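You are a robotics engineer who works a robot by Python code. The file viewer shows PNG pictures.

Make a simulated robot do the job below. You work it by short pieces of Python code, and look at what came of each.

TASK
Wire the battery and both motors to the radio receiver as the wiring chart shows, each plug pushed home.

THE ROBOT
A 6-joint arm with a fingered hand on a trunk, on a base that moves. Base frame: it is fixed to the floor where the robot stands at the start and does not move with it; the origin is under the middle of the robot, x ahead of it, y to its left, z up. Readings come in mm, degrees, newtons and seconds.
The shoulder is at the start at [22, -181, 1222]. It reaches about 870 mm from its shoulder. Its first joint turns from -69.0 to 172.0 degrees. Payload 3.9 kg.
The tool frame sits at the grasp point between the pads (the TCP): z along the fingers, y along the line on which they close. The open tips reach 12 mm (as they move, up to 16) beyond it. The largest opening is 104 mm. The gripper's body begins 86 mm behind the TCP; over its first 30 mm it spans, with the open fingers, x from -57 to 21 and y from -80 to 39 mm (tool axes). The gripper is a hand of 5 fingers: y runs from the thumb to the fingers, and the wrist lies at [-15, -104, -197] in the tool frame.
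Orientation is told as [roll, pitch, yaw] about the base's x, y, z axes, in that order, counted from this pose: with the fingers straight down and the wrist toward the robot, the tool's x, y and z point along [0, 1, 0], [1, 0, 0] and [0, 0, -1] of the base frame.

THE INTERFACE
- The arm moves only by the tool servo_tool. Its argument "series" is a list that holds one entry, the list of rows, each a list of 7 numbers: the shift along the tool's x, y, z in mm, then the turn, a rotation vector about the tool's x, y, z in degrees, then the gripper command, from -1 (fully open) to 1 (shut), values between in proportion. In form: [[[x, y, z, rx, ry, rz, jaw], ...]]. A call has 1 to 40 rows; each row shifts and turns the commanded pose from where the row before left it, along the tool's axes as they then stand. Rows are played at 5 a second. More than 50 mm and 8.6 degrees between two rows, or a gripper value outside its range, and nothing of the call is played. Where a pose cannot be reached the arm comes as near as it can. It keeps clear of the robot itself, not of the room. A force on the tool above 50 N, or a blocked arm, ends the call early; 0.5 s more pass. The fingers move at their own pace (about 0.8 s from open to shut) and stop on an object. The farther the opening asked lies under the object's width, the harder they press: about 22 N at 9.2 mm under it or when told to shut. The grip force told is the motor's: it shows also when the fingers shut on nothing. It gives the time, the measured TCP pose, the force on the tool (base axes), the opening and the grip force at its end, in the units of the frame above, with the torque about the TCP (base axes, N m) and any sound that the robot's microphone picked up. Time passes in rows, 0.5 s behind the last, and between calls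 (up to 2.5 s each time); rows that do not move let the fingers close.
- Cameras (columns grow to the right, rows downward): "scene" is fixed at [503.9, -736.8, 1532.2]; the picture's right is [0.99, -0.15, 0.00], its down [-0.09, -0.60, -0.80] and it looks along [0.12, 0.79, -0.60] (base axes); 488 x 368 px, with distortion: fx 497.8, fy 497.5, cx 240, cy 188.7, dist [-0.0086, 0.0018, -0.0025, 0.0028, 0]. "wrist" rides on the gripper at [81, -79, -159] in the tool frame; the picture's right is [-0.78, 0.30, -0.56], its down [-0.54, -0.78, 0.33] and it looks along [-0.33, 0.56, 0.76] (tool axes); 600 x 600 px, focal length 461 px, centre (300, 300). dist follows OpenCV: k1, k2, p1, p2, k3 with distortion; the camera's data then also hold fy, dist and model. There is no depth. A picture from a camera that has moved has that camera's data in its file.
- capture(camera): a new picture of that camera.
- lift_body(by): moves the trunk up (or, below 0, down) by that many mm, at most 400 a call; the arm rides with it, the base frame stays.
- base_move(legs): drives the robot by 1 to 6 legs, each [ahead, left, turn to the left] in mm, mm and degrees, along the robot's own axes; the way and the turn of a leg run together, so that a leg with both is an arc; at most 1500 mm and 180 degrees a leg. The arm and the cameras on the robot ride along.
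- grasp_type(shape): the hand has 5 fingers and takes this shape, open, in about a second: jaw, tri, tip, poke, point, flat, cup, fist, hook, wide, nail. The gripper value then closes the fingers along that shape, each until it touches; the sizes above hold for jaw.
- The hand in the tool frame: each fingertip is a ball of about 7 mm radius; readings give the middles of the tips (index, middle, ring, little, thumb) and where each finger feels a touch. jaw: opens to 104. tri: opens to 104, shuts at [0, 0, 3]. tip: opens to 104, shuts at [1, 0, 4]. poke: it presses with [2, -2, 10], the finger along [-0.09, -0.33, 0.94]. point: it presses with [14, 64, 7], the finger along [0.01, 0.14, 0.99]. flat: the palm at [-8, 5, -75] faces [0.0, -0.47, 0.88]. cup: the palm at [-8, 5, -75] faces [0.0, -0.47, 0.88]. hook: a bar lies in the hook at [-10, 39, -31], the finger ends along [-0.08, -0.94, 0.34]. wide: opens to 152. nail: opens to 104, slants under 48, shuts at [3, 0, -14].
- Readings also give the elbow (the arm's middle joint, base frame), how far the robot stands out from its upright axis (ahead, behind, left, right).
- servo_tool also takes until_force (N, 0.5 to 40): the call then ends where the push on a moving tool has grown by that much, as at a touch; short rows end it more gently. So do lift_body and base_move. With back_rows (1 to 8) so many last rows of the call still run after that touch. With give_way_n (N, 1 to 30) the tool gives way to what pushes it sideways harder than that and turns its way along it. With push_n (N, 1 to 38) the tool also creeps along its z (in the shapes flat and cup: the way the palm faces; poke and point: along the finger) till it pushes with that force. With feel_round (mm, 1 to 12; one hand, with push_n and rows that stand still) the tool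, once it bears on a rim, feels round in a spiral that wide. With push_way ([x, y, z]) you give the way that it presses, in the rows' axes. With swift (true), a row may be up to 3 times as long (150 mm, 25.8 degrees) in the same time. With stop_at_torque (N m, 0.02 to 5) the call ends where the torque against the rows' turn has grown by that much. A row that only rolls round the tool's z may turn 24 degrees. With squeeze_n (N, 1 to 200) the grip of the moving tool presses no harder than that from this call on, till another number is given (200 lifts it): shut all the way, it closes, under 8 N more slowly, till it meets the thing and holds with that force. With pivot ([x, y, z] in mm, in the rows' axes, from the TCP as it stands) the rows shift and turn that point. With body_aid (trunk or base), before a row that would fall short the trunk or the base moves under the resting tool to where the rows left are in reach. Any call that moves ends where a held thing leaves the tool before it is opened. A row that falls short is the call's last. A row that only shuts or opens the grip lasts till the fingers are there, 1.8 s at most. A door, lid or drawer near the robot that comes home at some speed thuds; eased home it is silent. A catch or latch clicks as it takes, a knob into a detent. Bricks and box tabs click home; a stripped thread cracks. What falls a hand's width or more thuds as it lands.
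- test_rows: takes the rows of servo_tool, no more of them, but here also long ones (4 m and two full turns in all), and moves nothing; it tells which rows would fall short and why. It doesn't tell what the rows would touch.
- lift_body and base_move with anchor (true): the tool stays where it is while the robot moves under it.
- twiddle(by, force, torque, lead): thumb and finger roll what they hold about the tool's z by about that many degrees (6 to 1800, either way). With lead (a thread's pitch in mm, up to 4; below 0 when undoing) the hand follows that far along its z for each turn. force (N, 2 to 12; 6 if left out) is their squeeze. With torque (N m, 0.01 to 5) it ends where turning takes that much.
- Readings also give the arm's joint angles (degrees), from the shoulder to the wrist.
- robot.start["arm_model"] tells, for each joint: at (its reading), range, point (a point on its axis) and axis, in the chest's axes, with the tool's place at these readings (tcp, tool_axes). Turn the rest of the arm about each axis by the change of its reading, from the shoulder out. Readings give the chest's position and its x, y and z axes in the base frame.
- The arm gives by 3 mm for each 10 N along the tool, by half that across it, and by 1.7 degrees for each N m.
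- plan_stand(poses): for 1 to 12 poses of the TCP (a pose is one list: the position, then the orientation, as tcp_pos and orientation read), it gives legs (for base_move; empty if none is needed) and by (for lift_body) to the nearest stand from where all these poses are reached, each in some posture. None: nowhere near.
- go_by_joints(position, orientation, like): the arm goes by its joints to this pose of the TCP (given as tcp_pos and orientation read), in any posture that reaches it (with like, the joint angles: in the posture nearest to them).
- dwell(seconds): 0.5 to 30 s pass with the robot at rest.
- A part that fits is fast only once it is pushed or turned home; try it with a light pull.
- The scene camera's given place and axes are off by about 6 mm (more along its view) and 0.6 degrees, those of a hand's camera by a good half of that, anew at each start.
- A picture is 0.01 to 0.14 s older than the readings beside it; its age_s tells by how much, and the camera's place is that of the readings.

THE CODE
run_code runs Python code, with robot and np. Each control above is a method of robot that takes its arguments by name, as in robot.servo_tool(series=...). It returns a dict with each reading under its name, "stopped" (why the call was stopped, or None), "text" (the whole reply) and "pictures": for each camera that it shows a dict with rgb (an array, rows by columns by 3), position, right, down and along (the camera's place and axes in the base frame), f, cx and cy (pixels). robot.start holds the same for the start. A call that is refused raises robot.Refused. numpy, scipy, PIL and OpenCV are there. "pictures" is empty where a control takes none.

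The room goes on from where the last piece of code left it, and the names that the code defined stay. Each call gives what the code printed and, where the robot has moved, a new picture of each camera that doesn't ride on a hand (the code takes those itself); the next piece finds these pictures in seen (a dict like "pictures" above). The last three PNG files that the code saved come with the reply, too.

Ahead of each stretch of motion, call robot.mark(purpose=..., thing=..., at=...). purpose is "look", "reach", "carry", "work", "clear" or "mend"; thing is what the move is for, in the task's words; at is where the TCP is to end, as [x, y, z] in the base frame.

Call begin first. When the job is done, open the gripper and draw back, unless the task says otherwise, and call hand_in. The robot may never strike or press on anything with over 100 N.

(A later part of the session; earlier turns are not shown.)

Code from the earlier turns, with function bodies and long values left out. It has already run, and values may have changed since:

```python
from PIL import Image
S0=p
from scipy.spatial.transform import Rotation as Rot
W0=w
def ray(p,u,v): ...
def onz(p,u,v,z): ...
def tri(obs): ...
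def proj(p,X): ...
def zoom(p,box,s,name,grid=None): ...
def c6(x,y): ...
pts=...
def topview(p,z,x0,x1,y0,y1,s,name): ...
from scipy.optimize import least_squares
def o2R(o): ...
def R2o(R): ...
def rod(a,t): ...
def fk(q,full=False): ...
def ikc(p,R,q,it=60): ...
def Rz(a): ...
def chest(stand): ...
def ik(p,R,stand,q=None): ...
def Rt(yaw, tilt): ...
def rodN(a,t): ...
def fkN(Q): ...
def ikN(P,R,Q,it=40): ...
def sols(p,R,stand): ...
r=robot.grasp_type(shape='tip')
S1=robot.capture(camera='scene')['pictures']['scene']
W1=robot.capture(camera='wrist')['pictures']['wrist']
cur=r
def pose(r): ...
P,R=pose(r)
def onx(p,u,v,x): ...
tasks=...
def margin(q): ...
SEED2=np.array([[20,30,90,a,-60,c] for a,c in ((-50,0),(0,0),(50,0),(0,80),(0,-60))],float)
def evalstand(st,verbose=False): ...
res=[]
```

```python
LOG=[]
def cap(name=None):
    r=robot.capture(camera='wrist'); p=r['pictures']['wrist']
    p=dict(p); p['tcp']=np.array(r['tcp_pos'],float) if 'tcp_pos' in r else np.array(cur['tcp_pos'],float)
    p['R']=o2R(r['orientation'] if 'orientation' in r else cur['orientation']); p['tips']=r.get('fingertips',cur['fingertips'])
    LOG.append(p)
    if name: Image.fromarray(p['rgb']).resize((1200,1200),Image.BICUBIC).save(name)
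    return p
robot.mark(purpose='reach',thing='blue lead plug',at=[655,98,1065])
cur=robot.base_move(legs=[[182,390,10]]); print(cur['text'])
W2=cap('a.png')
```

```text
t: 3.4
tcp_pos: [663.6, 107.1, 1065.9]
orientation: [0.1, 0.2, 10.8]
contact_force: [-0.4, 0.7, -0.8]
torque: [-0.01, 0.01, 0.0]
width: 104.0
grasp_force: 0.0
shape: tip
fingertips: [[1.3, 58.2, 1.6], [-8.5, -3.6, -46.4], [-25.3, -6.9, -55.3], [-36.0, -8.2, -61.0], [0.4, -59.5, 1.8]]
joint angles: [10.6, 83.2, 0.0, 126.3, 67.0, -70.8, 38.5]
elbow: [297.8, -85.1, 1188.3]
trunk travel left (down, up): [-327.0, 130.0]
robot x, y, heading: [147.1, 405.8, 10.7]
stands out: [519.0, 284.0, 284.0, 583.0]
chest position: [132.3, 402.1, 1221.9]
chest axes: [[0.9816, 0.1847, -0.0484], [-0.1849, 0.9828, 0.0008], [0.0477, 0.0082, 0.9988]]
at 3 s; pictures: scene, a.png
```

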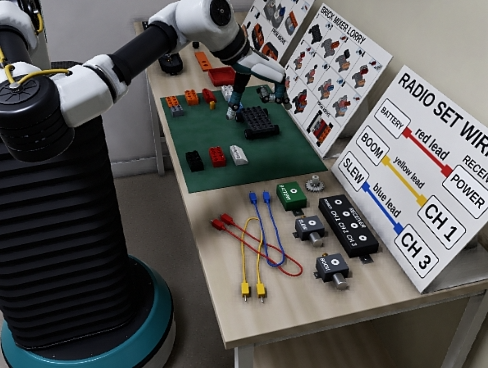

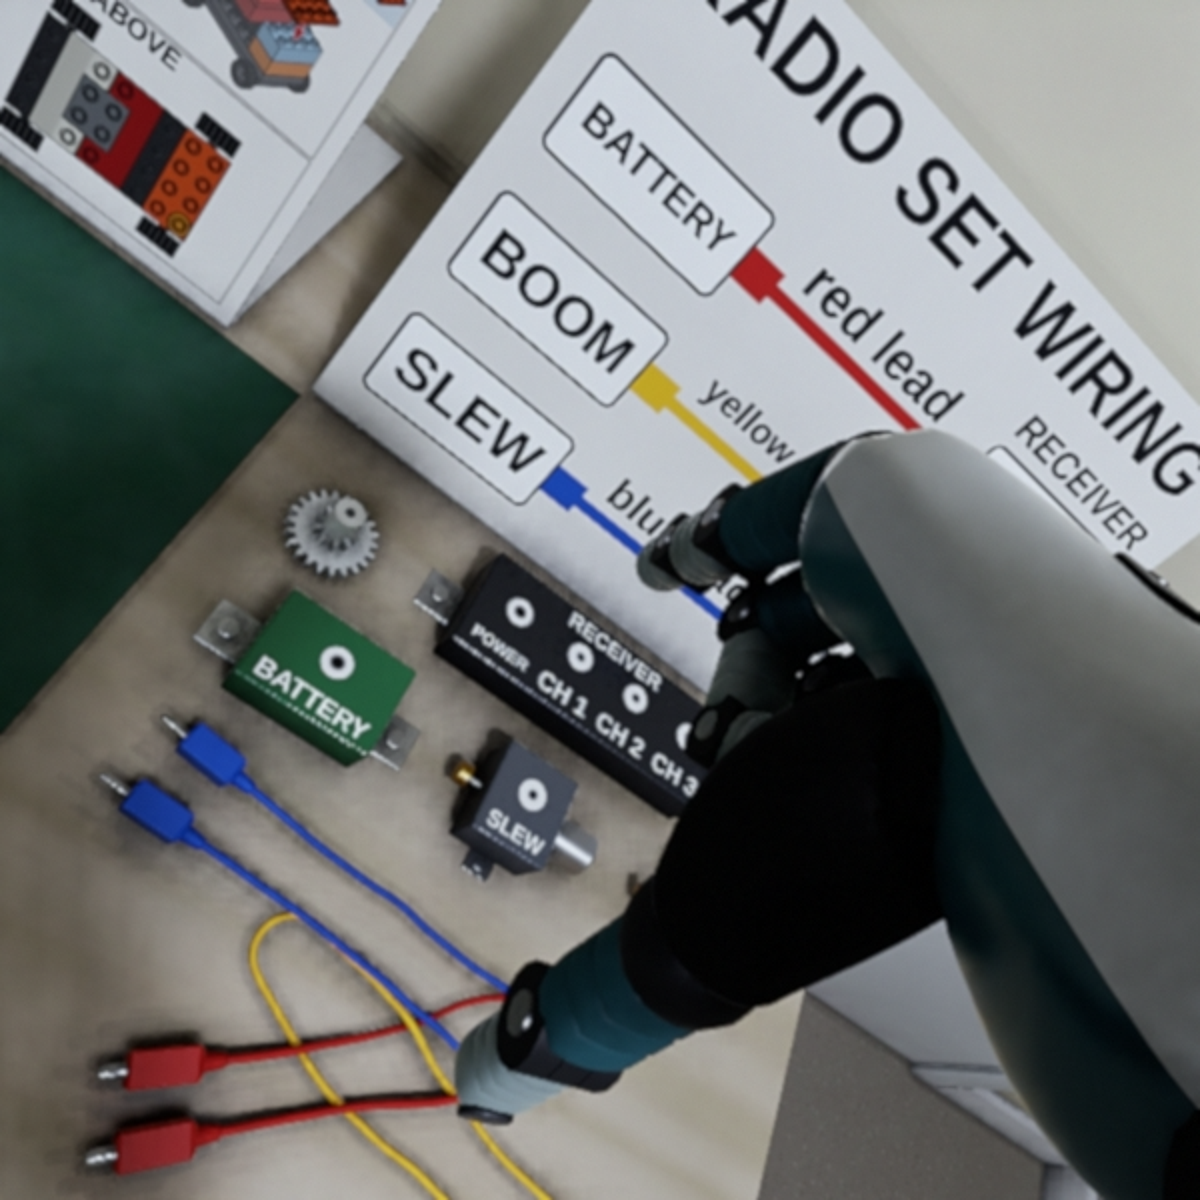

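```python
from scipy.spatial.transform import Slerp
from scipy.interpolate import CubicSpline, PchipInterpolator
def gw(w): return float(np.clip(1-2*w/104,-1,1))
G=-1.0
def rows_from(poses,gs,start=None):
    P,R=pose(cur) if start is None else start
    rows=[]
    for (p,Rn),g in zip(poses,gs):
        rows.append([*(R.T@(np.array(p)-P)).tolist(),*np.degrees(Rot.from_matrix(R.T@Rn).as_rotvec()).tolist(),float(g)])
        P,R=np.array(p,float),Rn
    return rows
def plan(wps,g=None,v=30,wd=7,start=None,gspan=(0,1),ease=True):
    """wps: list of (pos,R); smooth path through them, v mm/row, wd deg/row at most"""
    P,R=pose(cur) if start is None else start
    ps=np.array([P]+[w[0] for w in wps],float); Rs=Rot.from_matrix(np.array([R]+[w[1] for w in wps]))
    seg=[max(np.linalg.norm(ps[i+1]-ps[i])/v,np.degrees((Rs[i].inv()*Rs[i+1]).magnitude())/wd,1e-3) for i in range(len(wps))]
    s=np.r_[0,np.cumsum(seg)]
    f=PchipInterpolator(s,ps) if len(s)>2 else (lambda t:ps[0]+(ps[1]-ps[0])*np.array(t)[:,None]/s[1])
    sl=Slerp(s,Rs)
    n=int(np.ceil(s[-1]))+(2 if ease and s[-1]>1.5 else 0)
    while True:
        wgt=np.ones(n)
        if ease and n>=4: wgt[0]=.45; wgt[-1]=.3; wgt[-2]=.7
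        t=np.clip(np.cumsum(wgt)/wgt.sum()*s[-1],0,s[-1])
        poses=list(zip(f(t),sl(t).as_matrix()))
        g1=G if g is None else g
        gs=G+(g1-G)*np.clip((np.arange(1,n+1)/n-gspan[0])/(gspan[1]-gspan[0]),0,1)
        rows=rows_from(poses,gs,(P,R)); a=np.array(rows)
        if np.linalg.norm(a[:,:3],axis=1).max()<48 and np.linalg.norm(a[:,3:6],axis=1).max()<8.4: return rows
        n+=1
def brief(r):
    keys=['stopped','t','tcp_pos','orientation','contact_force','torque','width','grasp_force','joint angles']
    print({k:r.get(k) for k in keys})
    print('tips',r['fingertips'][0],r['fingertips'][4])
    known=('t:','tcp_pos','orientation','contact_force','torque','width','grasp_force','shape','fingertips','joint angles','elbow','trunk','robot x','stands','chest')
    for l in r['text'].split('\n'):
        if not l.startswith(known): print('  >',l)
def run(rows,test=True,**kw):
    global cur,G
    if test:
        t=robot.test_rows(series=[rows])['text']
        print('test:',t[:400])
    cur=robot.servo_tool(series=[rows],**kw); G=rows[-1][6]; brief(cur); return cur
rows=plan([((702,160,925),Rt(0,38))],g=gw(26))
print(len(rows)); print(robot.test_rows(series=[rows])['text'])
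```

```text
8
every row is in reach
fingertips at the last pose, as now bent (base frame): [[758.0, 161.0, 926.0], [697.0, 123.0, 958.0], [693.0, 106.0, 954.0], [692.0, 93.0, 953.0], [640.0, 161.0, 925.0]]
at 3 s; pictures: scene
```

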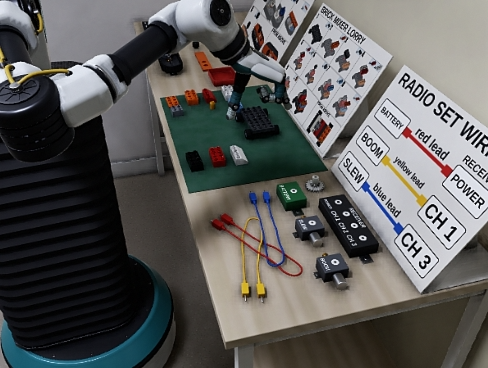

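```python
robot.mark(purpose='reach',thing='blue lead plug',at=[702,160,925])
run(rows,test=False)
W3=cap('a.png'); print(W3['position'],W3['tcp'])
```

```text
{'stopped': None, 't': 5.4, 'tcp_pos': [701.5, 159.6, 924.6], 'orientation': [37.9, -0.2, -0.4], 'contact_force': [-0.2, 1.1, 0.9], 'torque': [-0.03, 0.0, -0.04], 'width': 30.2, 'grasp_force': 3.5, 'joint angles': [3.9, 55.6, 0.0, 109.4, 69.0, -52.3, 37.3]}
tips [-0.2, 21.2, 4.0] [0.3, -20.5, 2.9]
  > joints allow a turn about the tool's z of: [70.0, -100.0]
[ 623.2  124.  1100. ] [701.5 159.6 924.6]
at 5 s; pictures: scene, a.png
```

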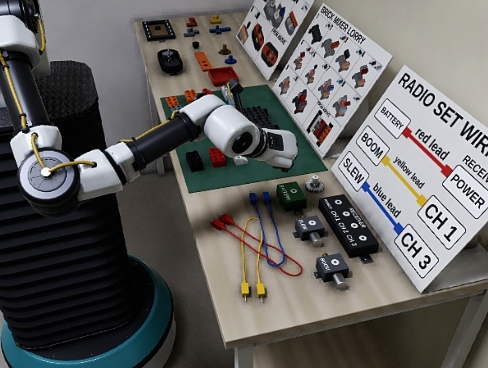

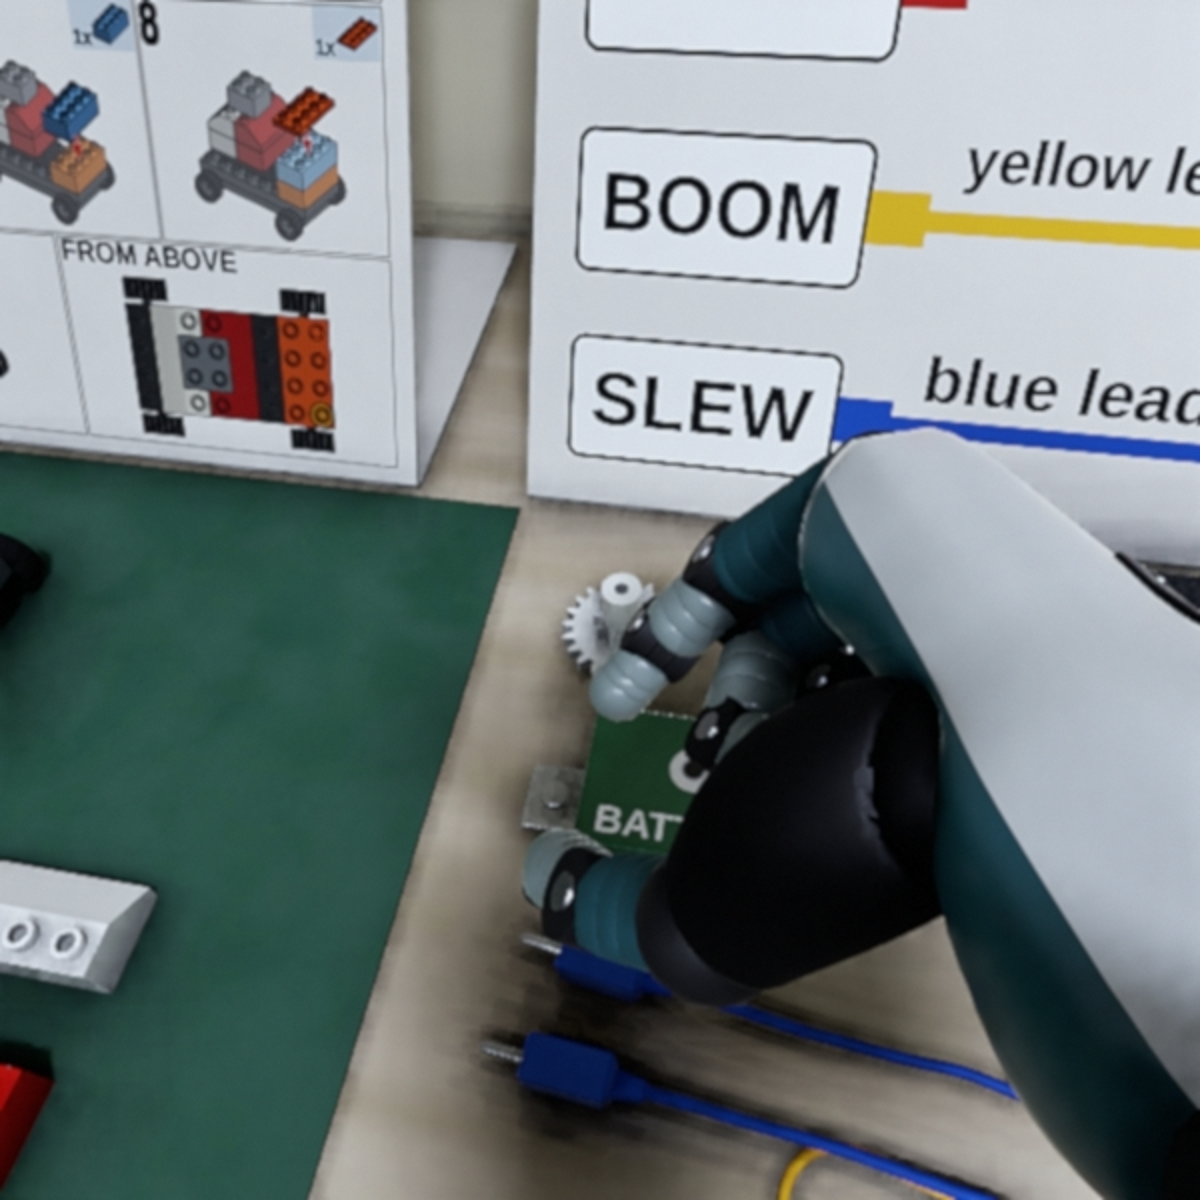

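```python
zoom(W2,(40,150,380,450),4,'a.png',20)
zoom(W3,(190,220,400,580),4,'b.png',20)
zoom(W2,(30,420,300,600),5,'c.png',20)
```

```text
at 5 s; pictures: a.png, b.png, c.png
```

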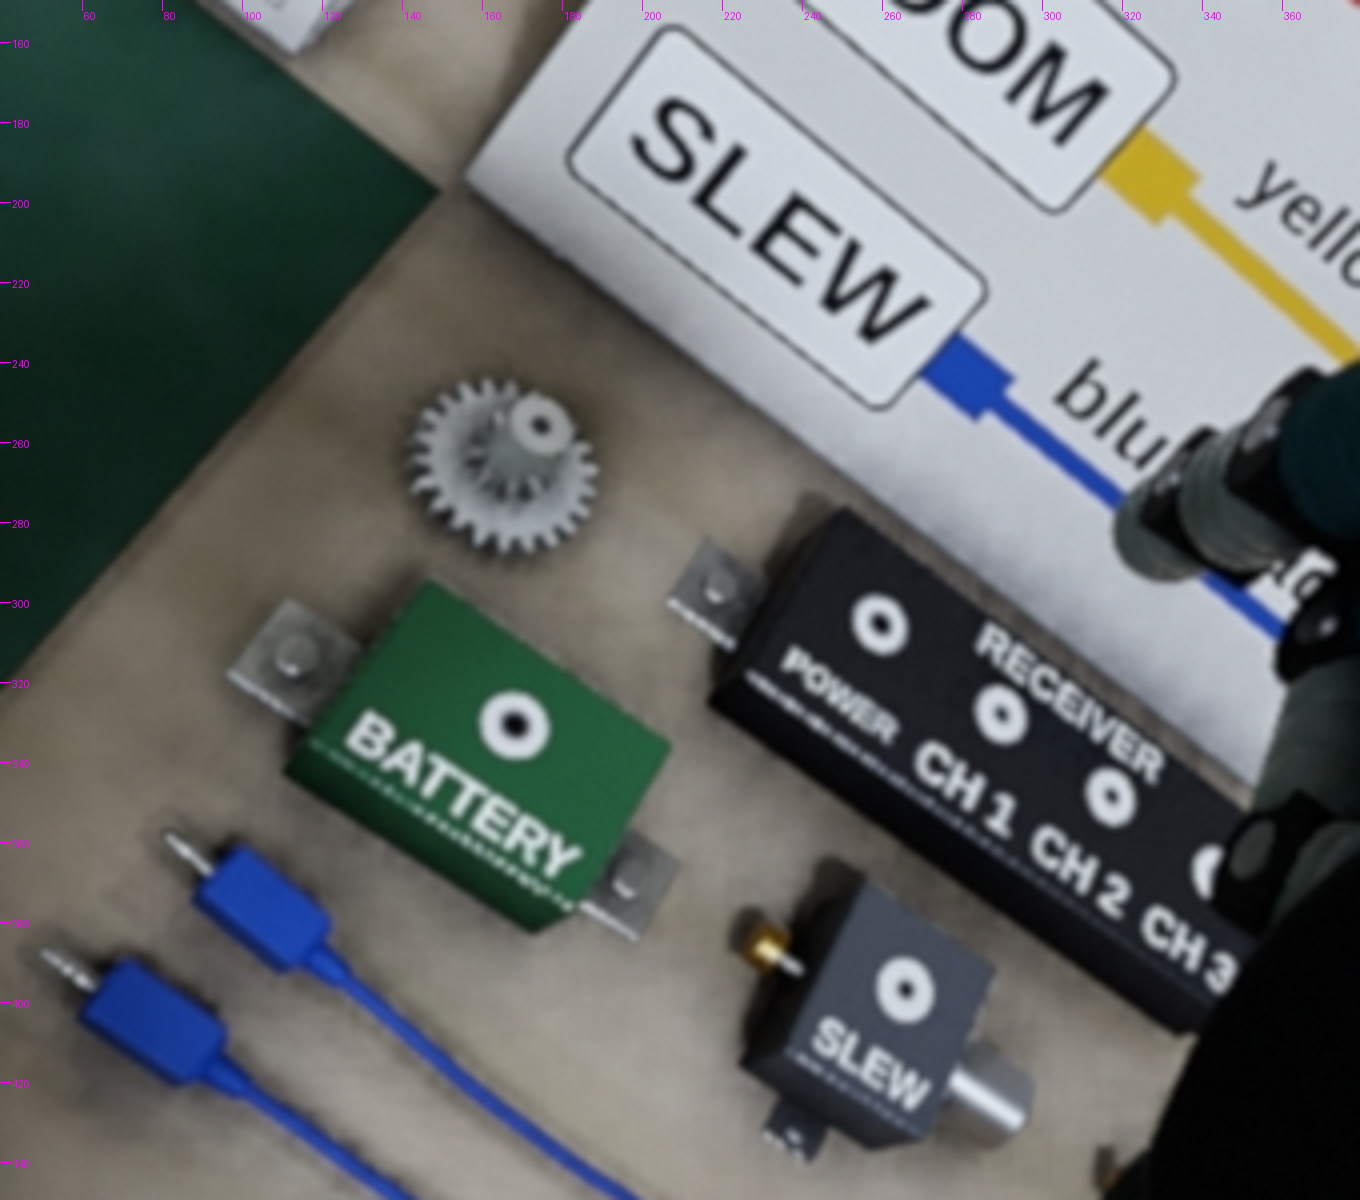

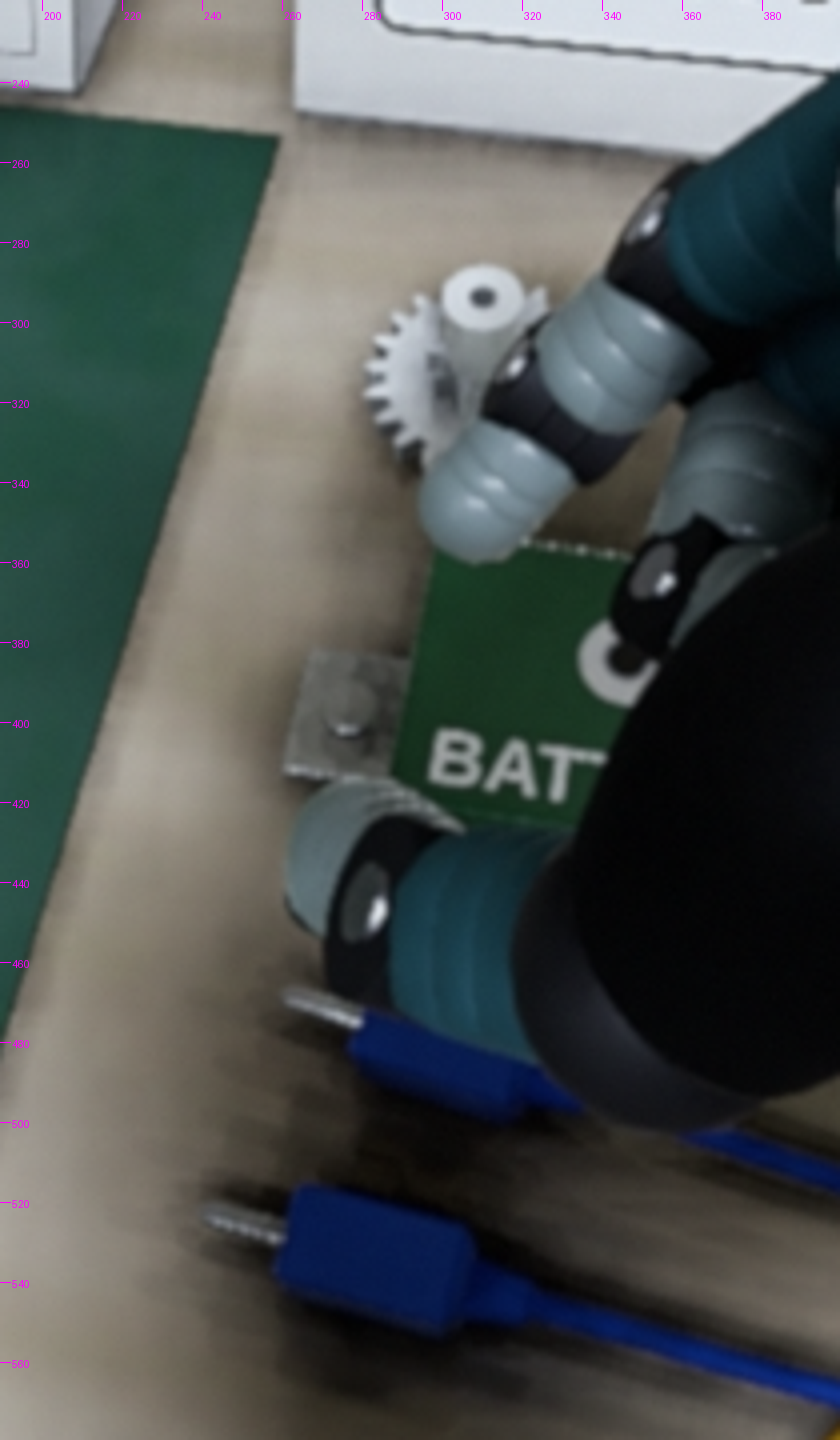

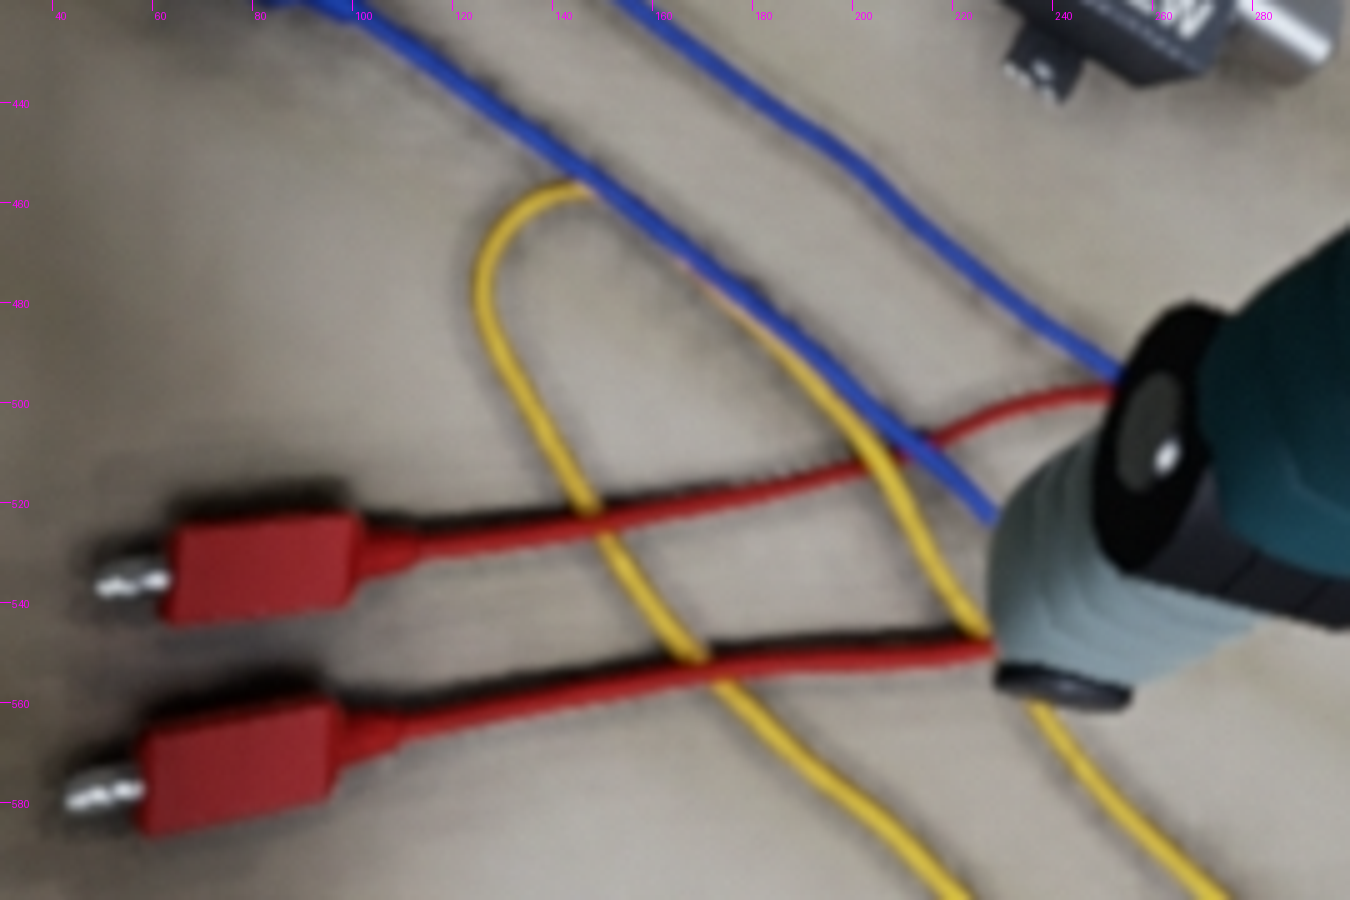

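```python
for W,rr in ((W0,robot.start),):
    W0=dict(W0); W0['tcp']=np.array(rr['tcp_pos'],float); W0['R']=o2R(rr['orientation'])
def Z(box0,s): return lambda x,y:(box0[0]+x/s-.5,box0[1]+y/s-.5)
a2=Z((40,150),4); a3=Z((190,220),4); h2=Z((0,0),2); s3=Z((0,0),3); r2z=Z((30,420),5); a0=Z((0,0),4)
VIEWS={'S':S0,'W0':W0,'W2':W2,'W3':W3}
OBS=[('gear','W2',a2(541,425)),('gear','W3',a3(483,297)),('gear','S',c6(752,162)),
('mat','W2',a2(441,190)),('mat','W3',a3(280,137)),('mat','S',s3(985,510)),
('chBL','W2',a2(465,178)),('chBL','W3',a3(295,110)),('chBL','S',s3(992,510)),
('lor','W2',a2(296,55)),('lor','W3',a3(77,93)),
('bat','W2',a2(515,725)),('bat','W3',a3(626,660)),('bat','S',c6(621,245)),
('tab','W2',a2(227,676)),('tab','W3',a3(284,773)),('tab2','W2',a2(289,598)),('tab2','W3',a3(311,651)),
('b2pin','W2',a2(166,833)),('b2pin','W3',a3(283,994)),('b1pin','W2',a2(42,954)),('b1pin','W3',a3(201,1214)),
('b1back','W2',a2(243,1087)),('b1back','W3',a3(530,1305)),
('yc1','W2',a2(1200,177)),('yc1','W3',h2(931,195)),('yc2','W2',a2(1157,225)),('yc2','W3',h2(922,248)),
('bc1','W2',a2(1014,379)),('bc1','W3',h2(893,402)),
('power','W2',a2(880,624)),('power','S',c6(889,312)),('ch1','W2',a2(1001,714)),('ch1','S',c6(937,382)),('ch2','W2',a2(1111,797)),('ch2','S',c6(986,453)),
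('slew','W2',a2(905,989)),('slew','S',c6(733,436)),
('tc','S',s3(680,1027)),('tc','W0',a0(16,985)),('chBR','S',s3(1265,878)),('chBR','W0',a0(642,55)),
]
# fingertip balls: (view, tool point, pixel)
TIPS=[('W3',W3['tips'][0],a3(480,502)),('W3',W3['tips'][4],a3(358,852)),('W2',W2['tips'][0],a2(1168,527))]
def corr(p,x):
    q=dict(p); B=np.array([p['right'],p['down'],p['along']],float).T
    U,_,Vt=np.linalg.svd(B); B=U@Vt
    q['position']=p['position']+B@x[:3]; B2=B@Rot.from_rotvec(np.radians(x[3:6])).as_matrix()
    q['right'],q['down'],q['along']=B2.T; return q
XW=np.zeros(6);XS=np.zeros(6);LM={}
PRI={}
def bundle(verbose=True):
    global XW,XS,LM,XV
    names=sorted({o[0] for o in OBS}); vs=[v for v in VIEWS if v!='S']
    X0=[LM[n] if n in LM else tri([(corr(VIEWS[v],XS if v=='S' else XW),*uv) for m,v,uv in OBS if m==n])[0] for n in names]
    nv=len(vs)
    def cams(x):
        c={'S':corr(S0,x[6:12])}
        for i,v in enumerate(vs): c[v]=corr(corr(VIEWS[v],x[:6]),x[12+6*i:18+6*i])
        return c
    def f(x):
        c=cams(x); L=dict(zip(names,x[12+6*nv:].reshape(-1,3)))
        res=[(proj(c[v],L[n])-uv)/0.6 for n,v,uv in OBS]
        res+=[(proj(corr(VIEWS[v],x[:6]),VIEWS[v]['tcp']+VIEWS[v]['R']@np.array(t))-uv)/1.5 for v,t,uv in TIPS]
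        res+=[x[:3]/3,x[3:6]/0.35,x[6:9]/7,x[9:12]/0.6]
        for i,v in enumerate(vs):
            k=4 if v=='W0' else 1
            res+=[x[12+6*i:15+6*i]/(0.4*k),x[15+6*i:18+6*i]/(0.08*k)]
        for fn in PRI.values(): res.append(np.atleast_1d(fn(L)))
        return np.concatenate(res)
    s=least_squares(f,np.r_[XW,XS,np.zeros(6*nv),np.ravel(X0)],loss='soft_l1',f_scale=2)
    x=s.x; XW,XS=x[:6],x[6:12]; LM=dict(zip(names,x[12+6*nv:].reshape(-1,3))); XV=cams(x)
    sd=np.sqrt(np.diag(np.linalg.inv(s.jac.T@s.jac)))
    print('XW',XW,'sd',sd[:6]); print('XS',XS)
    if verbose:
        for i,n in enumerate(names): print(n,LM[n],'sd',sd[12+6*nv+3*i:15+6*nv+3*i],[(v,np.round(proj(XV[v],LM[n])-uv,1).tolist()) for m,v,uv in OBS if m==n])
        for v,t,uv in TIPS: print('tip',v,proj(corr(VIEWS[v],XW),VIEWS[v]['tcp']+VIEWS[v]['R']@np.array(t))-uv)
bundle()
```

```text
XW [-4.43 -0.33 -1.21  0.1   0.09  0.3 ] sd [1.06 1.03 1.71 0.22 0.26 0.25]
XS [-0.46  1.89  3.04 -0.11 -0.59  0.46]
b1back [663.77 139.04 805.71] sd [1.32 1.1  5.59] [('W2', [-0.0, 0.7]), ('W3', [-0.1, -0.4])]
b1pin [660.41 186.96 812.69] sd [1.23 1.23 4.12] [('W2', [0.1, -0.6]), ('W3', [0.1, 0.4])]
b2pin [692.76 185.85 813.76] sd [1.48 1.23 4.5 ] [('W2', [0.1, -0.3]), ('W3', [0.0, 0.2])]
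bat [752.96 147.11 831.12] sd [1.81 1.   3.33] [('W2', [0.0, -0.0]), ('W3', [-0.0, 0.1]), ('S', [0.2, -0.1])]
bc1 [912.86 107.13 856.1 ] sd [5.18 1.39 4.78] [('W2', [0.5, 0.1]), ('W3', [-0.3, 0.1])]
ch1 [846.65  51.03 828.73] sd [2.23 1.48 2.93] [('W2', [-0.0, 0.0]), ('S', [0.0, -0.0])]
ch2 [851.34  11.3  828.23] sd [2.24 1.63 2.88] [('W2', [0.0, -0.0]), ('S', [-0.1, 0.0])]
chBL [873.64 247.91 806.21] sd [2.83 1.62 3.48] [('W2', [-0.3, -0.2]), ('W3', [0.4, 0.1]), ('S', [-0.0, -0.3])]
chBR [ 923.67 -168.    805.33] sd [6.08 5.63 7.81] [('S', [-0.1, 0.3]), ('W0', [0.0, -0.1])]
gear [815.67 188.7  832.88] sd [2.28 1.15 3.21] [('W2', [0.1, -0.0]), ('W3', [-0.1, 0.1]), ('S', [0.1, -0.0])]
lor [865.92 296.55 806.58] sd [3.25 2.01 3.96] [('W2', [-0.1, 0.0]), ('W3', [0.0, -0.0])]
mat [867.4  249.68 803.87] sd [2.81 1.63 3.53] [('W2', [-0.0, -0.1]), ('W3', [0.1, -0.1]), ('S', [-0.4, 0.3])]
power [841.58  92.38 829.16] sd [2.25 1.35 3.02] [('W2', [0.0, -0.0]), ('S', [-0.0, 0.0])]
slew [766.55  34.25 829.08] sd [1.89 1.5  2.94] [('W2', [-0.0, 0.1]), ('S', [0.2, -0.1])]
tab [730.35 200.17 803.58] sd [1.94 1.37 4.68] [('W2', [-0.1, 0.1]), ('W3', [0.0, -0.1])]
tab2 [752.53 202.69 805.62] sd [2.28 1.42 4.81] [('W2', [-0.3, 0.4]), ('W3', [0.1, -0.4])]
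tc [ 549.43 -215.46  801.78] sd [3.12 4.09 8.81] [('S', [0.1, -0.1]), ('W0', [-0.0, 0.1])]
yc1 [951.06 111.23 918.58] sd [4.36 1.31 3.11] [('W2', [0.3, 0.1]), ('W3', [-0.2, 0.0])]
yc2 [946.76 109.59 900.62] sd [4.61 1.33 3.46] [('W2', [0.0, 0.0]), ('W3', [-0.0, 0.0])]
tip W3 [-2.36  1.52]
tip W3 [-0.95 -0.06]
tip W2 [ 3.4  -2.63]
at 5 s; pictures: none, as the robot has not moved
```

```python
def C(p): return corr(p,XW)
ZT=802
for nm,v,uv,z in [('b2 tip','W2',a2(166,833),7),('b2 pinbase','W2',a2(213,869),7),('b2 back','W2',a2(342,973),7),
 ('b2 topFR','W2',a2(243,844),14),('b2 topFL','W2',a2(208,884),14),('b2 topBR','W2',a2(334,916),14),('b2 topBL','W2',a2(300,957),14),('b2 botFL','W2',a2(193,900),0),('b2 botBL','W2',a2(286,973),0),
 ('b2 tip','W3',a3(283,994),7),('b2 pinbase','W3',a3(362,1021),7),('b2 botFL','W3',a3(347,1062),0),('b2 botBL','W3',a3(505,1124),0),
 ('b1 tip','W3',a3(201,1214),7),('b1 pinbase','W3',a3(286,1238),7),('b1 back','W3',a3(530,1305),7),('b1 topFR','W3',a3(302,1182),14),('b1 topBR','W3',a3(478,1226),14),('b1 botFL','W3',a3(272,1282),0),('b1 botBL','W3',a3(440,1338),0),
 ('b1 tip','W2',a2(42,954),7),('b1 back','W2',a2(243,1087),7),
 ('r2 tip','W2',r2z(95,583),7),('r2 back','W2',r2z(420,548),7),('r1 tip','W2',r2z(66,798),7),('r1 back','W2',r2z(400,731),7),
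 ('r2 FR','W2',r2z(178,525),14),('r2 BR','W2',r2z(362,512),14),('r2 FL','W2',r2z(163,627),14),('r2 BL','W2',r2z(350,605),14)]:
    print(nm,v,onz(XV[v],*uv,ZT+z))
topview(XV['W2'],809,540,800,0,230,5,'a.png');
```

```text
b2 tip W2 [693.98 185.9  809.  ]
b2 pinbase W2 [694.09 173.85 809.  ]
b2 back W2 [693.55 139.17 809.  ]
b2 topFR W2 [699.8  172.87 816.  ]
b2 topFL W2 [688.99 172.53 816.  ]
b2 topBR W2 [699.75 148.81 816.  ]
b2 topBL W2 [688.76 148.59 816.  ]
b2 botFL W2 [688.6  172.48 802.  ]
b2 botBL W2 [688.43 147.72 802.  ]
b2 tip W3 [694.06 186.85 809.  ]
b2 pinbase W3 [693.58 173.74 809.  ]
b2 botFL W3 [688.76 175.15 802.  ]
b2 botBL W3 [686.85 149.09 802.  ]
b1 tip W3 [661.1  187.84 809.  ]
b1 pinbase W3 [661.58 174.84 809.  ]
b1 back W3 [663.14 138.8  809.  ]
b1 topFR W3 [668.16 173.96 816.  ]
b1 topBR W3 [669.68 148.15 816.  ]
b1 botFL W3 [656.44 175.97 802.  ]
b1 botBL W3 [656.43 150.33 802.  ]
b1 tip W2 [660.8  186.79 809.  ]
b1 back W2 [663.46 139.66 809.  ]
r2 tip W2 [580.85 114.98 809.  ]
r2 back W2 [607.05  78.41 809.  ]
r1 tip W2 [558.65  99.54 809.  ]
r1 back W2 [586.34  64.68 809.  ]
r2 FR W2 [591.77 111.65 816.  ]
r2 BR W2 [605.99  90.63 816.  ]
r2 FL W2 [580.76 104.37 816.  ]
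r2 BL W2 [595.46  83.82 816.  ]
at 5 s; pictures: a.png
```

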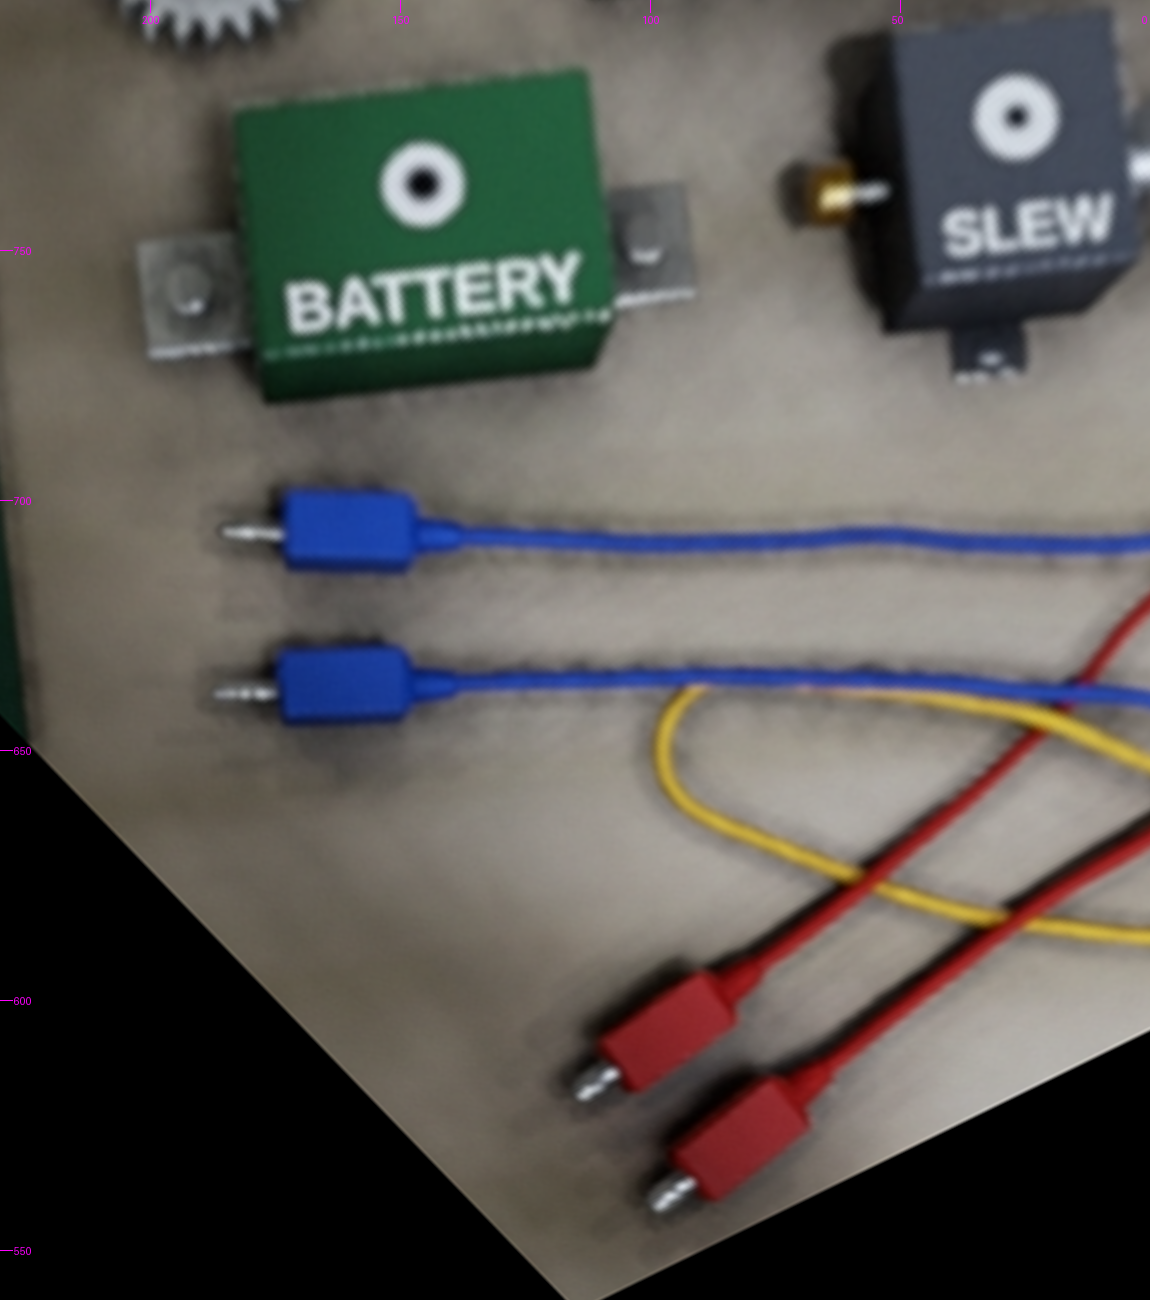

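```python
def ontool(p,u,v,ax,val):
    o,d=ray(C(p),u,v); o=p['R'].T@(o-p['tcp']); d=p['R'].T@d; return o+d*(val-o[ax])/d[ax]
for nm,uv,x in [('tip',a3(480,502),0),('DIP mid',a3(560,415),2),('DIP screw',a3(513,362),10),('PIP mid',a3(690,290),5),('PIP screw',a3(646,215),13),('thumb tip',a3(358,852),0),('thumb IP screw',a3(364,902),10)]:
    print(nm,ontool(W3,*uv,0,x))
for nm,uv,z in [('bat topFL',a2(302,737),829),('bat topFR',a2(572,915),829),('bat topBL',a2(430,578),829),('bat topBR',a2(672,745),829),('bat botFL',a2(285,770),802),('bat botFR',a2(533,934),802),
  ('rec topFL',a2(737,667),829),('rec topBL',a2(843,508),829),('rec botFL',a2(708,703),802),('rec botFR',a2(1180,1035),802),('slew BL',a2(866,880),829),('slew BR',a2(996,970),829),('slew FL',a2(782,1043),829)]:
    print(nm,onz(XV['W2'],*uv,z))
for k in ('ch3','boom'): print(k,onz(XV['S'],*c6(*pts[k][:2]),829))
r=robot.capture(camera='wrist'); print(r['text'])
```

```text
tip [ 0.   21.25  1.9 ]
DIP mid [  2.    26.54 -13.12]
DIP screw [ 10.    27.9  -14.35]
PIP mid [  5.    31.56 -35.86]
PIP screw [ 13.    34.9  -37.13]
thumb tip [  0.   -20.41   2.68]
thumb IP screw [ 10.   -32.46 -20.76]
bat topFL [720.7  179.06 829.  ]
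bat topFR [727.94 110.37 829.  ]
bat topBL [767.96 182.77 829.  ]
bat topBR [775.72 116.02 829.  ]
bat botFL [722.76 177.12 802.  ]
bat botFR [729.28 110.56 802.  ]
rec topFL [803.44 115.15 829.  ]
rec topBL [861.27 118.77 829.  ]
rec botFL [805.72 111.31 802.  ]
rec botFR [824.88 -53.82 802.  ]
slew BL [782.25  57.62 829.  ]
slew BR [787.02  15.93 829.  ]
slew FL [736.04  53.28 829.  ]
ch3 [855.67 -28.85 829.  ]
boom [779.17 -85.82 829.  ]
taken
at 5 s; pictures: none, as the robot has not moved
```

```python
BALL=np.array([0,0,3.2])
def tcp_for(ball,R): return np.array(ball,float)-R@BALL
Rg=Rt(3,38); tg=tcp_for((662.2,162,ZT+7),Rg); print(tg)
robot.mark(purpose='reach',thing='blue lead plug',at=tg.tolist())
run(plan([(tg+[0,0,24],Rg)],g=gw(21),v=25))
W4=cap('a.png')
def overlay(p,box,s,name,pts3=(),lines=(),grid=20,cam=None):
    from PIL import ImageDraw
    zoom(p,box,s,name,grid); im=Image.open(name); d=ImageDraw.Draw(im); c=cam or C(p)
    f=lambda X:tuple((proj(c,X)+.5-np.array(box[:2]))*s)
    for X in pts3:
        x,y=f(X); d.line([x-6,y,x+6,y],fill=(0,255,0)); d.line([x,y-6,x,y+6],fill=(0,255,0))
    for A,B in lines: d.line([f(A),f(B)],fill=(255,255,0))
    im.save(name)
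def plug_lines(c,ax,side,L=26,w=12,h=12):
    ax=np.array(ax,float);side=np.array(side,float);up=np.cross(side,ax); c=np.array(c,float)
    V={(i,j,k):c+i*ax*L/2+j*side*w/2+k*up*h/2 for i in(-1,1) for j in(-1,1) for k in(-1,1)}
    ls=[(V[a],V[b]) for a in V for b in V if a<b and sum(x!=y for x,y in zip(a,b))==1]
    return ls+[(c+ax*L/2,c+ax*(L/2+12)),(c-ax*L/2,c-ax*(L/2+10))]
def flat(c,hd): 
    a=np.radians(hd); return plug_lines(c,(np.cos(a),np.sin(a),0),(np.sin(a),-np.cos(a),0))
overlay(W4,(200,280,420,500),5,'b.png',[W4['tcp']+W4['R']@np.array(W4['tips'][i]) for i in (0,4)],flat((662.2,162,808),93)+flat((694.2,161,808),90))
```

```text
[662.3  160.03 811.52]
test: every row is in reach
fingertips at the last pose, as now bent (base frame): [[681.0, 163.0, 834.0], [658.0, 123.0, 869.0], [656.0, 106.0, 865.0], [656.0, 93.0, 864.0], [639.0, 160.0, 835.0]]
{'stopped': None, 't': 7.8, 'tcp_pos': [660.4, 158.6, 837.3], 'orientation': [38.1, 0.1, 3.0], 'contact_force': [0.2, 0.0, 0.2], 'torque': [0.03, -0.01, 0.01], 'width': 22.4, 'grasp_force': 0.1, 'joint angles': [-5.9, 52.0, 0.0, 106.4, 72.2, -44.2, 24.9]}
tips [0.4, 16.5, 3.8] [-0.2, -19.5, 3.5]
  > joints allow a turn about the tool's z of: [80.0, -100.0]
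at 8 s; pictures: scene, a.png, b.png
```

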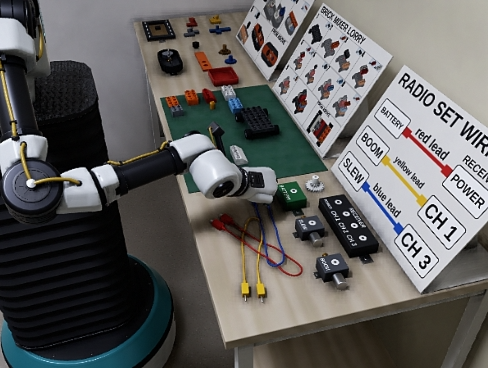

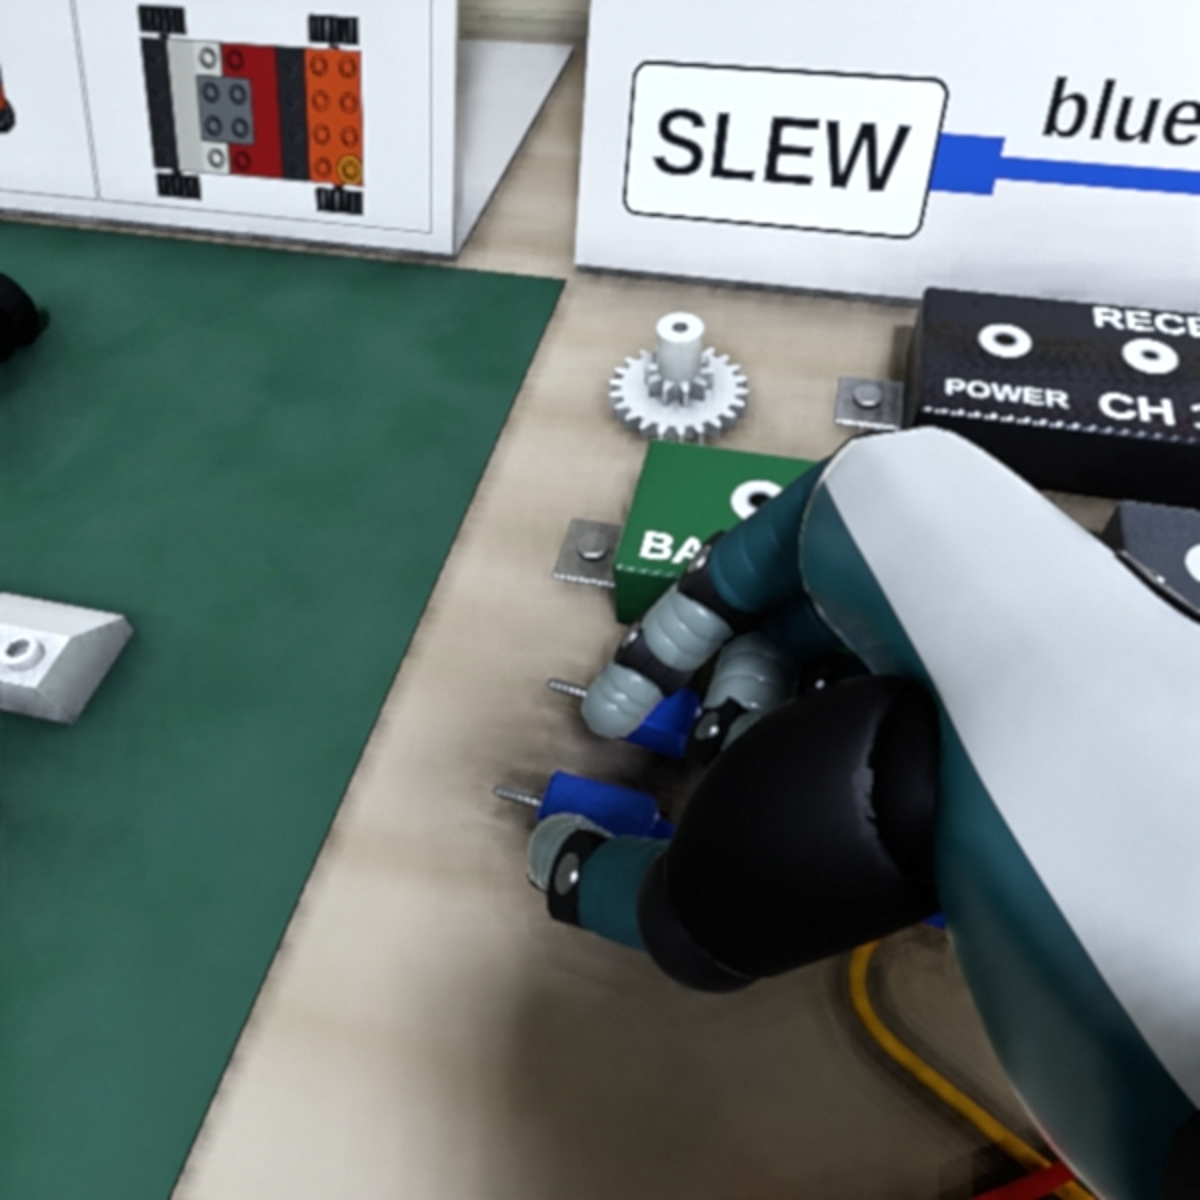

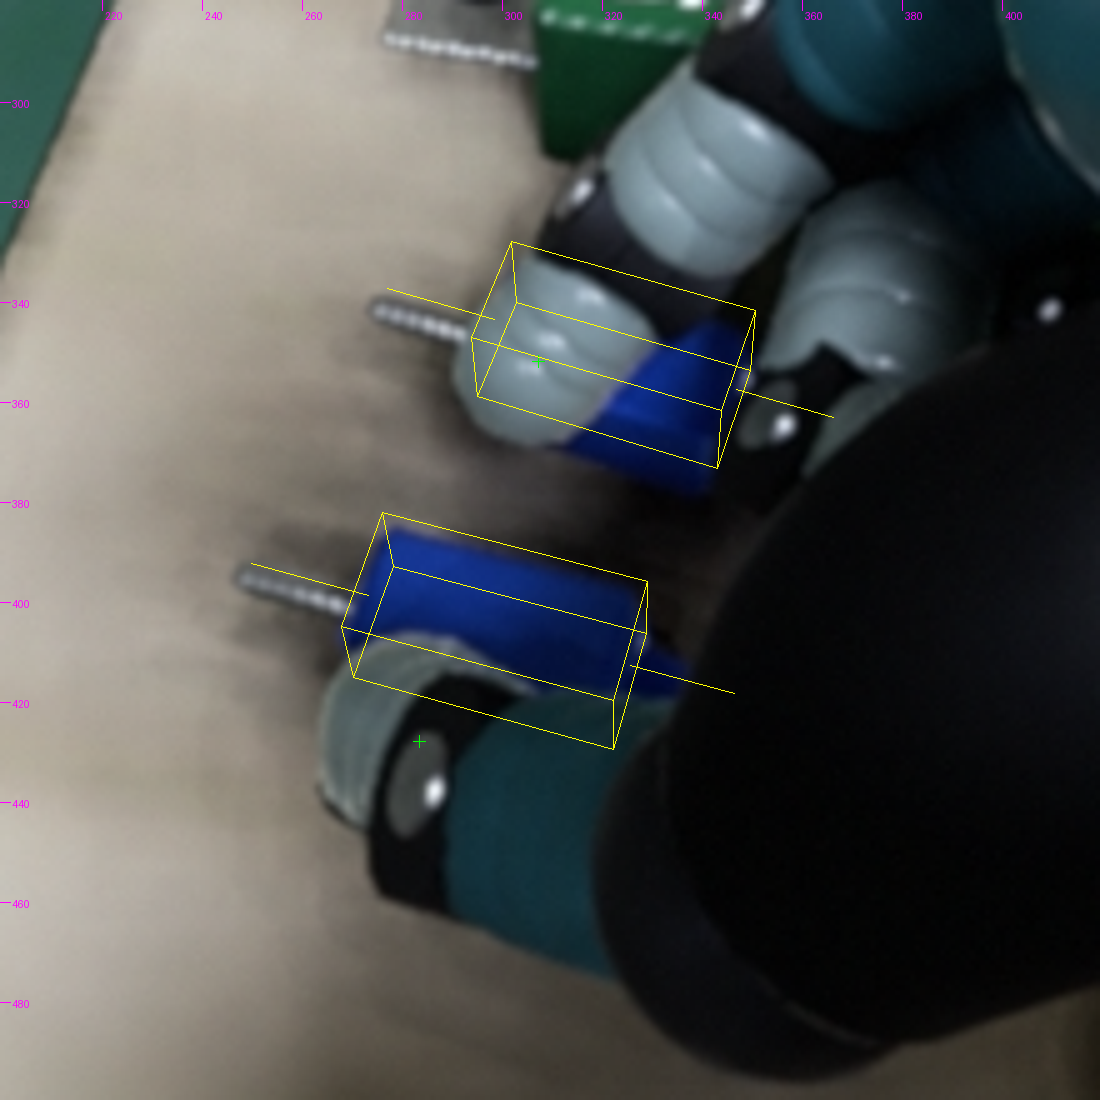

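```python
b4=Z((200,280),5); VIEWS['W4']=W4
OBS+=[('gear','W4',h2(680,327)),('mat','W4',h2(567,280)),('chBL','W4',h2(575,265)),('lor','W4',h2(455,256)),('power','W4',h2(1005,341)),('ch1','W4',h2(1150,356)),
('bc1','W4',h2(1006,138)),('tab','W4',b4(382,41)),('tab2','W4',h2(571,519)),('b2pin','W4',b4(371,308)),('b1pin','W4',b4(233,576)),('bat','W4',h2(758,500))]
TIPS+=[('W4',[0.4,17.5,3.5],b4(526,372))]
PRI['lvl']=lambda L:np.array([L['power'][2]-L['ch1'][2],L['ch2'][2]-L['ch1'][2],L['b1pin'][2]-L['b2pin'][2],L['b1back'][2]-L['b1pin'][2]])/0.3
bundle()
print(XV['W4']['position']-C(W4)['position'])
```

```text
XW [-3.08 -1.49 -2.4  -0.06 -0.11  0.36] sd [0.92 0.83 1.62 0.17 0.22 0.22]
XS [-1.49  2.52  4.12 -0.18 -0.49  0.49]
b1back [662.68 139.06 806.68] sd [1.09 0.87 2.33] [('W2', [0.6, 1.0]), ('W3', [-0.6, -0.3])]
b1pin [660.59 188.14 806.71] sd [1.07 0.93 2.32] [('W2', [-0.4, -0.6]), ('W3', [0.3, 0.0]), ('W4', [0.1, 0.3])]
b2pin [693.7  186.96 806.67] sd [1.19 0.91 2.32] [('W2', [-0.4, -0.1]), ('W3', [0.4, 0.4]), ('W4', [-0.0, -0.5])]
bat [753.83 147.42 827.99] sd [1.39 0.79 2.17] [('W2', [0.0, -0.1]), ('W3', [-0.5, 0.1]), ('S', [0.0, -0.0]), ('W4', [0.4, 0.0])]
bc1 [917.77 106.32 850.68] sd [2.36 1.14 2.35] [('W2', [0.7, -0.1]), ('W3', [-0.1, 0.4]), ('W4', [-0.2, -0.1])]
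ch1 [847.57  50.42 826.48] sd [1.62 1.13 2.13] [('W2', [0.1, -0.0]), ('S', [0.0, 0.0]), ('W4', [-0.1, 0.1])]
ch2 [851.82  10.63 826.46] sd [1.66 1.33 2.15] [('W2', [0.1, -0.0]), ('S', [-0.2, -0.1])]
chBL [875.44 249.26 803.  ] sd [2.11 1.25 2.35] [('W2', [-0.4, -0.2]), ('W3', [0.3, 0.1]), ('S', [-0.0, -0.5]), ('W4', [0.2, 0.0])]
chBR [ 924.8  -168.    802.42] sd [5.68 5.64 7.41] [('S', [-0.1, 0.2]), ('W0', [0.0, -0.1])]
gear [817.63 189.41 829.02] sd [1.7  0.92 2.14] [('W2', [0.1, -0.0]), ('W3', [-0.1, 0.3]), ('S', [0.2, 0.1]), ('W4', [0.0, -0.2])]
lor [868.53 298.6  802.47] sd [2.21 1.42 2.38] [('W2', [-0.0, -0.0]), ('W3', [0.5, 0.0]), ('W4', [-0.4, -0.0])]
mat [869.77 251.07 799.81] sd [2.09 1.26 2.37] [('W2', [-0.0, -0.1]), ('W3', [0.4, 0.0]), ('S', [-0.2, 0.3]), ('W4', [-0.3, -0.1])]
power [842.69  91.98 826.48] sd [1.63 1.01 2.13] [('W2', [0.1, 0.1]), ('S', [0.0, 0.1]), ('W4', [-0.1, -0.0])]
slew [766.95  33.58 826.81] sd [1.51 1.18 2.46] [('W2', [-0.0, 0.0]), ('S', [0.0, -0.0])]
tab [730.31 200.8  801.8 ] sd [1.41 0.98 2.44] [('W2', [0.1, 0.3]), ('W3', [-0.2, -0.3]), ('W4', [0.0, 0.1])]
tab2 [753.77 203.97 800.92] sd [1.53 1.   2.44] [('W2', [-0.7, 0.3]), ('W3', [-0.1, -0.3]), ('W4', [0.4, -0.1])]
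tc [ 549.9  -214.33  797.91] sd [2.82 4.08 8.12] [('S', [0.1, -0.1]), ('W0', [-0.0, 0.1])]
yc1 [953.53 110.78 916.42] sd [4.08 1.25 2.99] [('W2', [0.4, 0.1]), ('W3', [-0.2, 0.1])]
yc2 [949.08 109.18 898.33] sd [4.28 1.26 3.32] [('W2', [0.1, 0.0]), ('W3', [-0.1, 0.0])]
tip W3 [-3.73  2.52]
tip W3 [-2.41  0.6 ]
tip W2 [ 2.04 -1.46]
tip W4 [ 2.15 -3.07]
[ 0.29 -0.18  0.23]
at 8 s; pictures: none, as the robot has not moved
```

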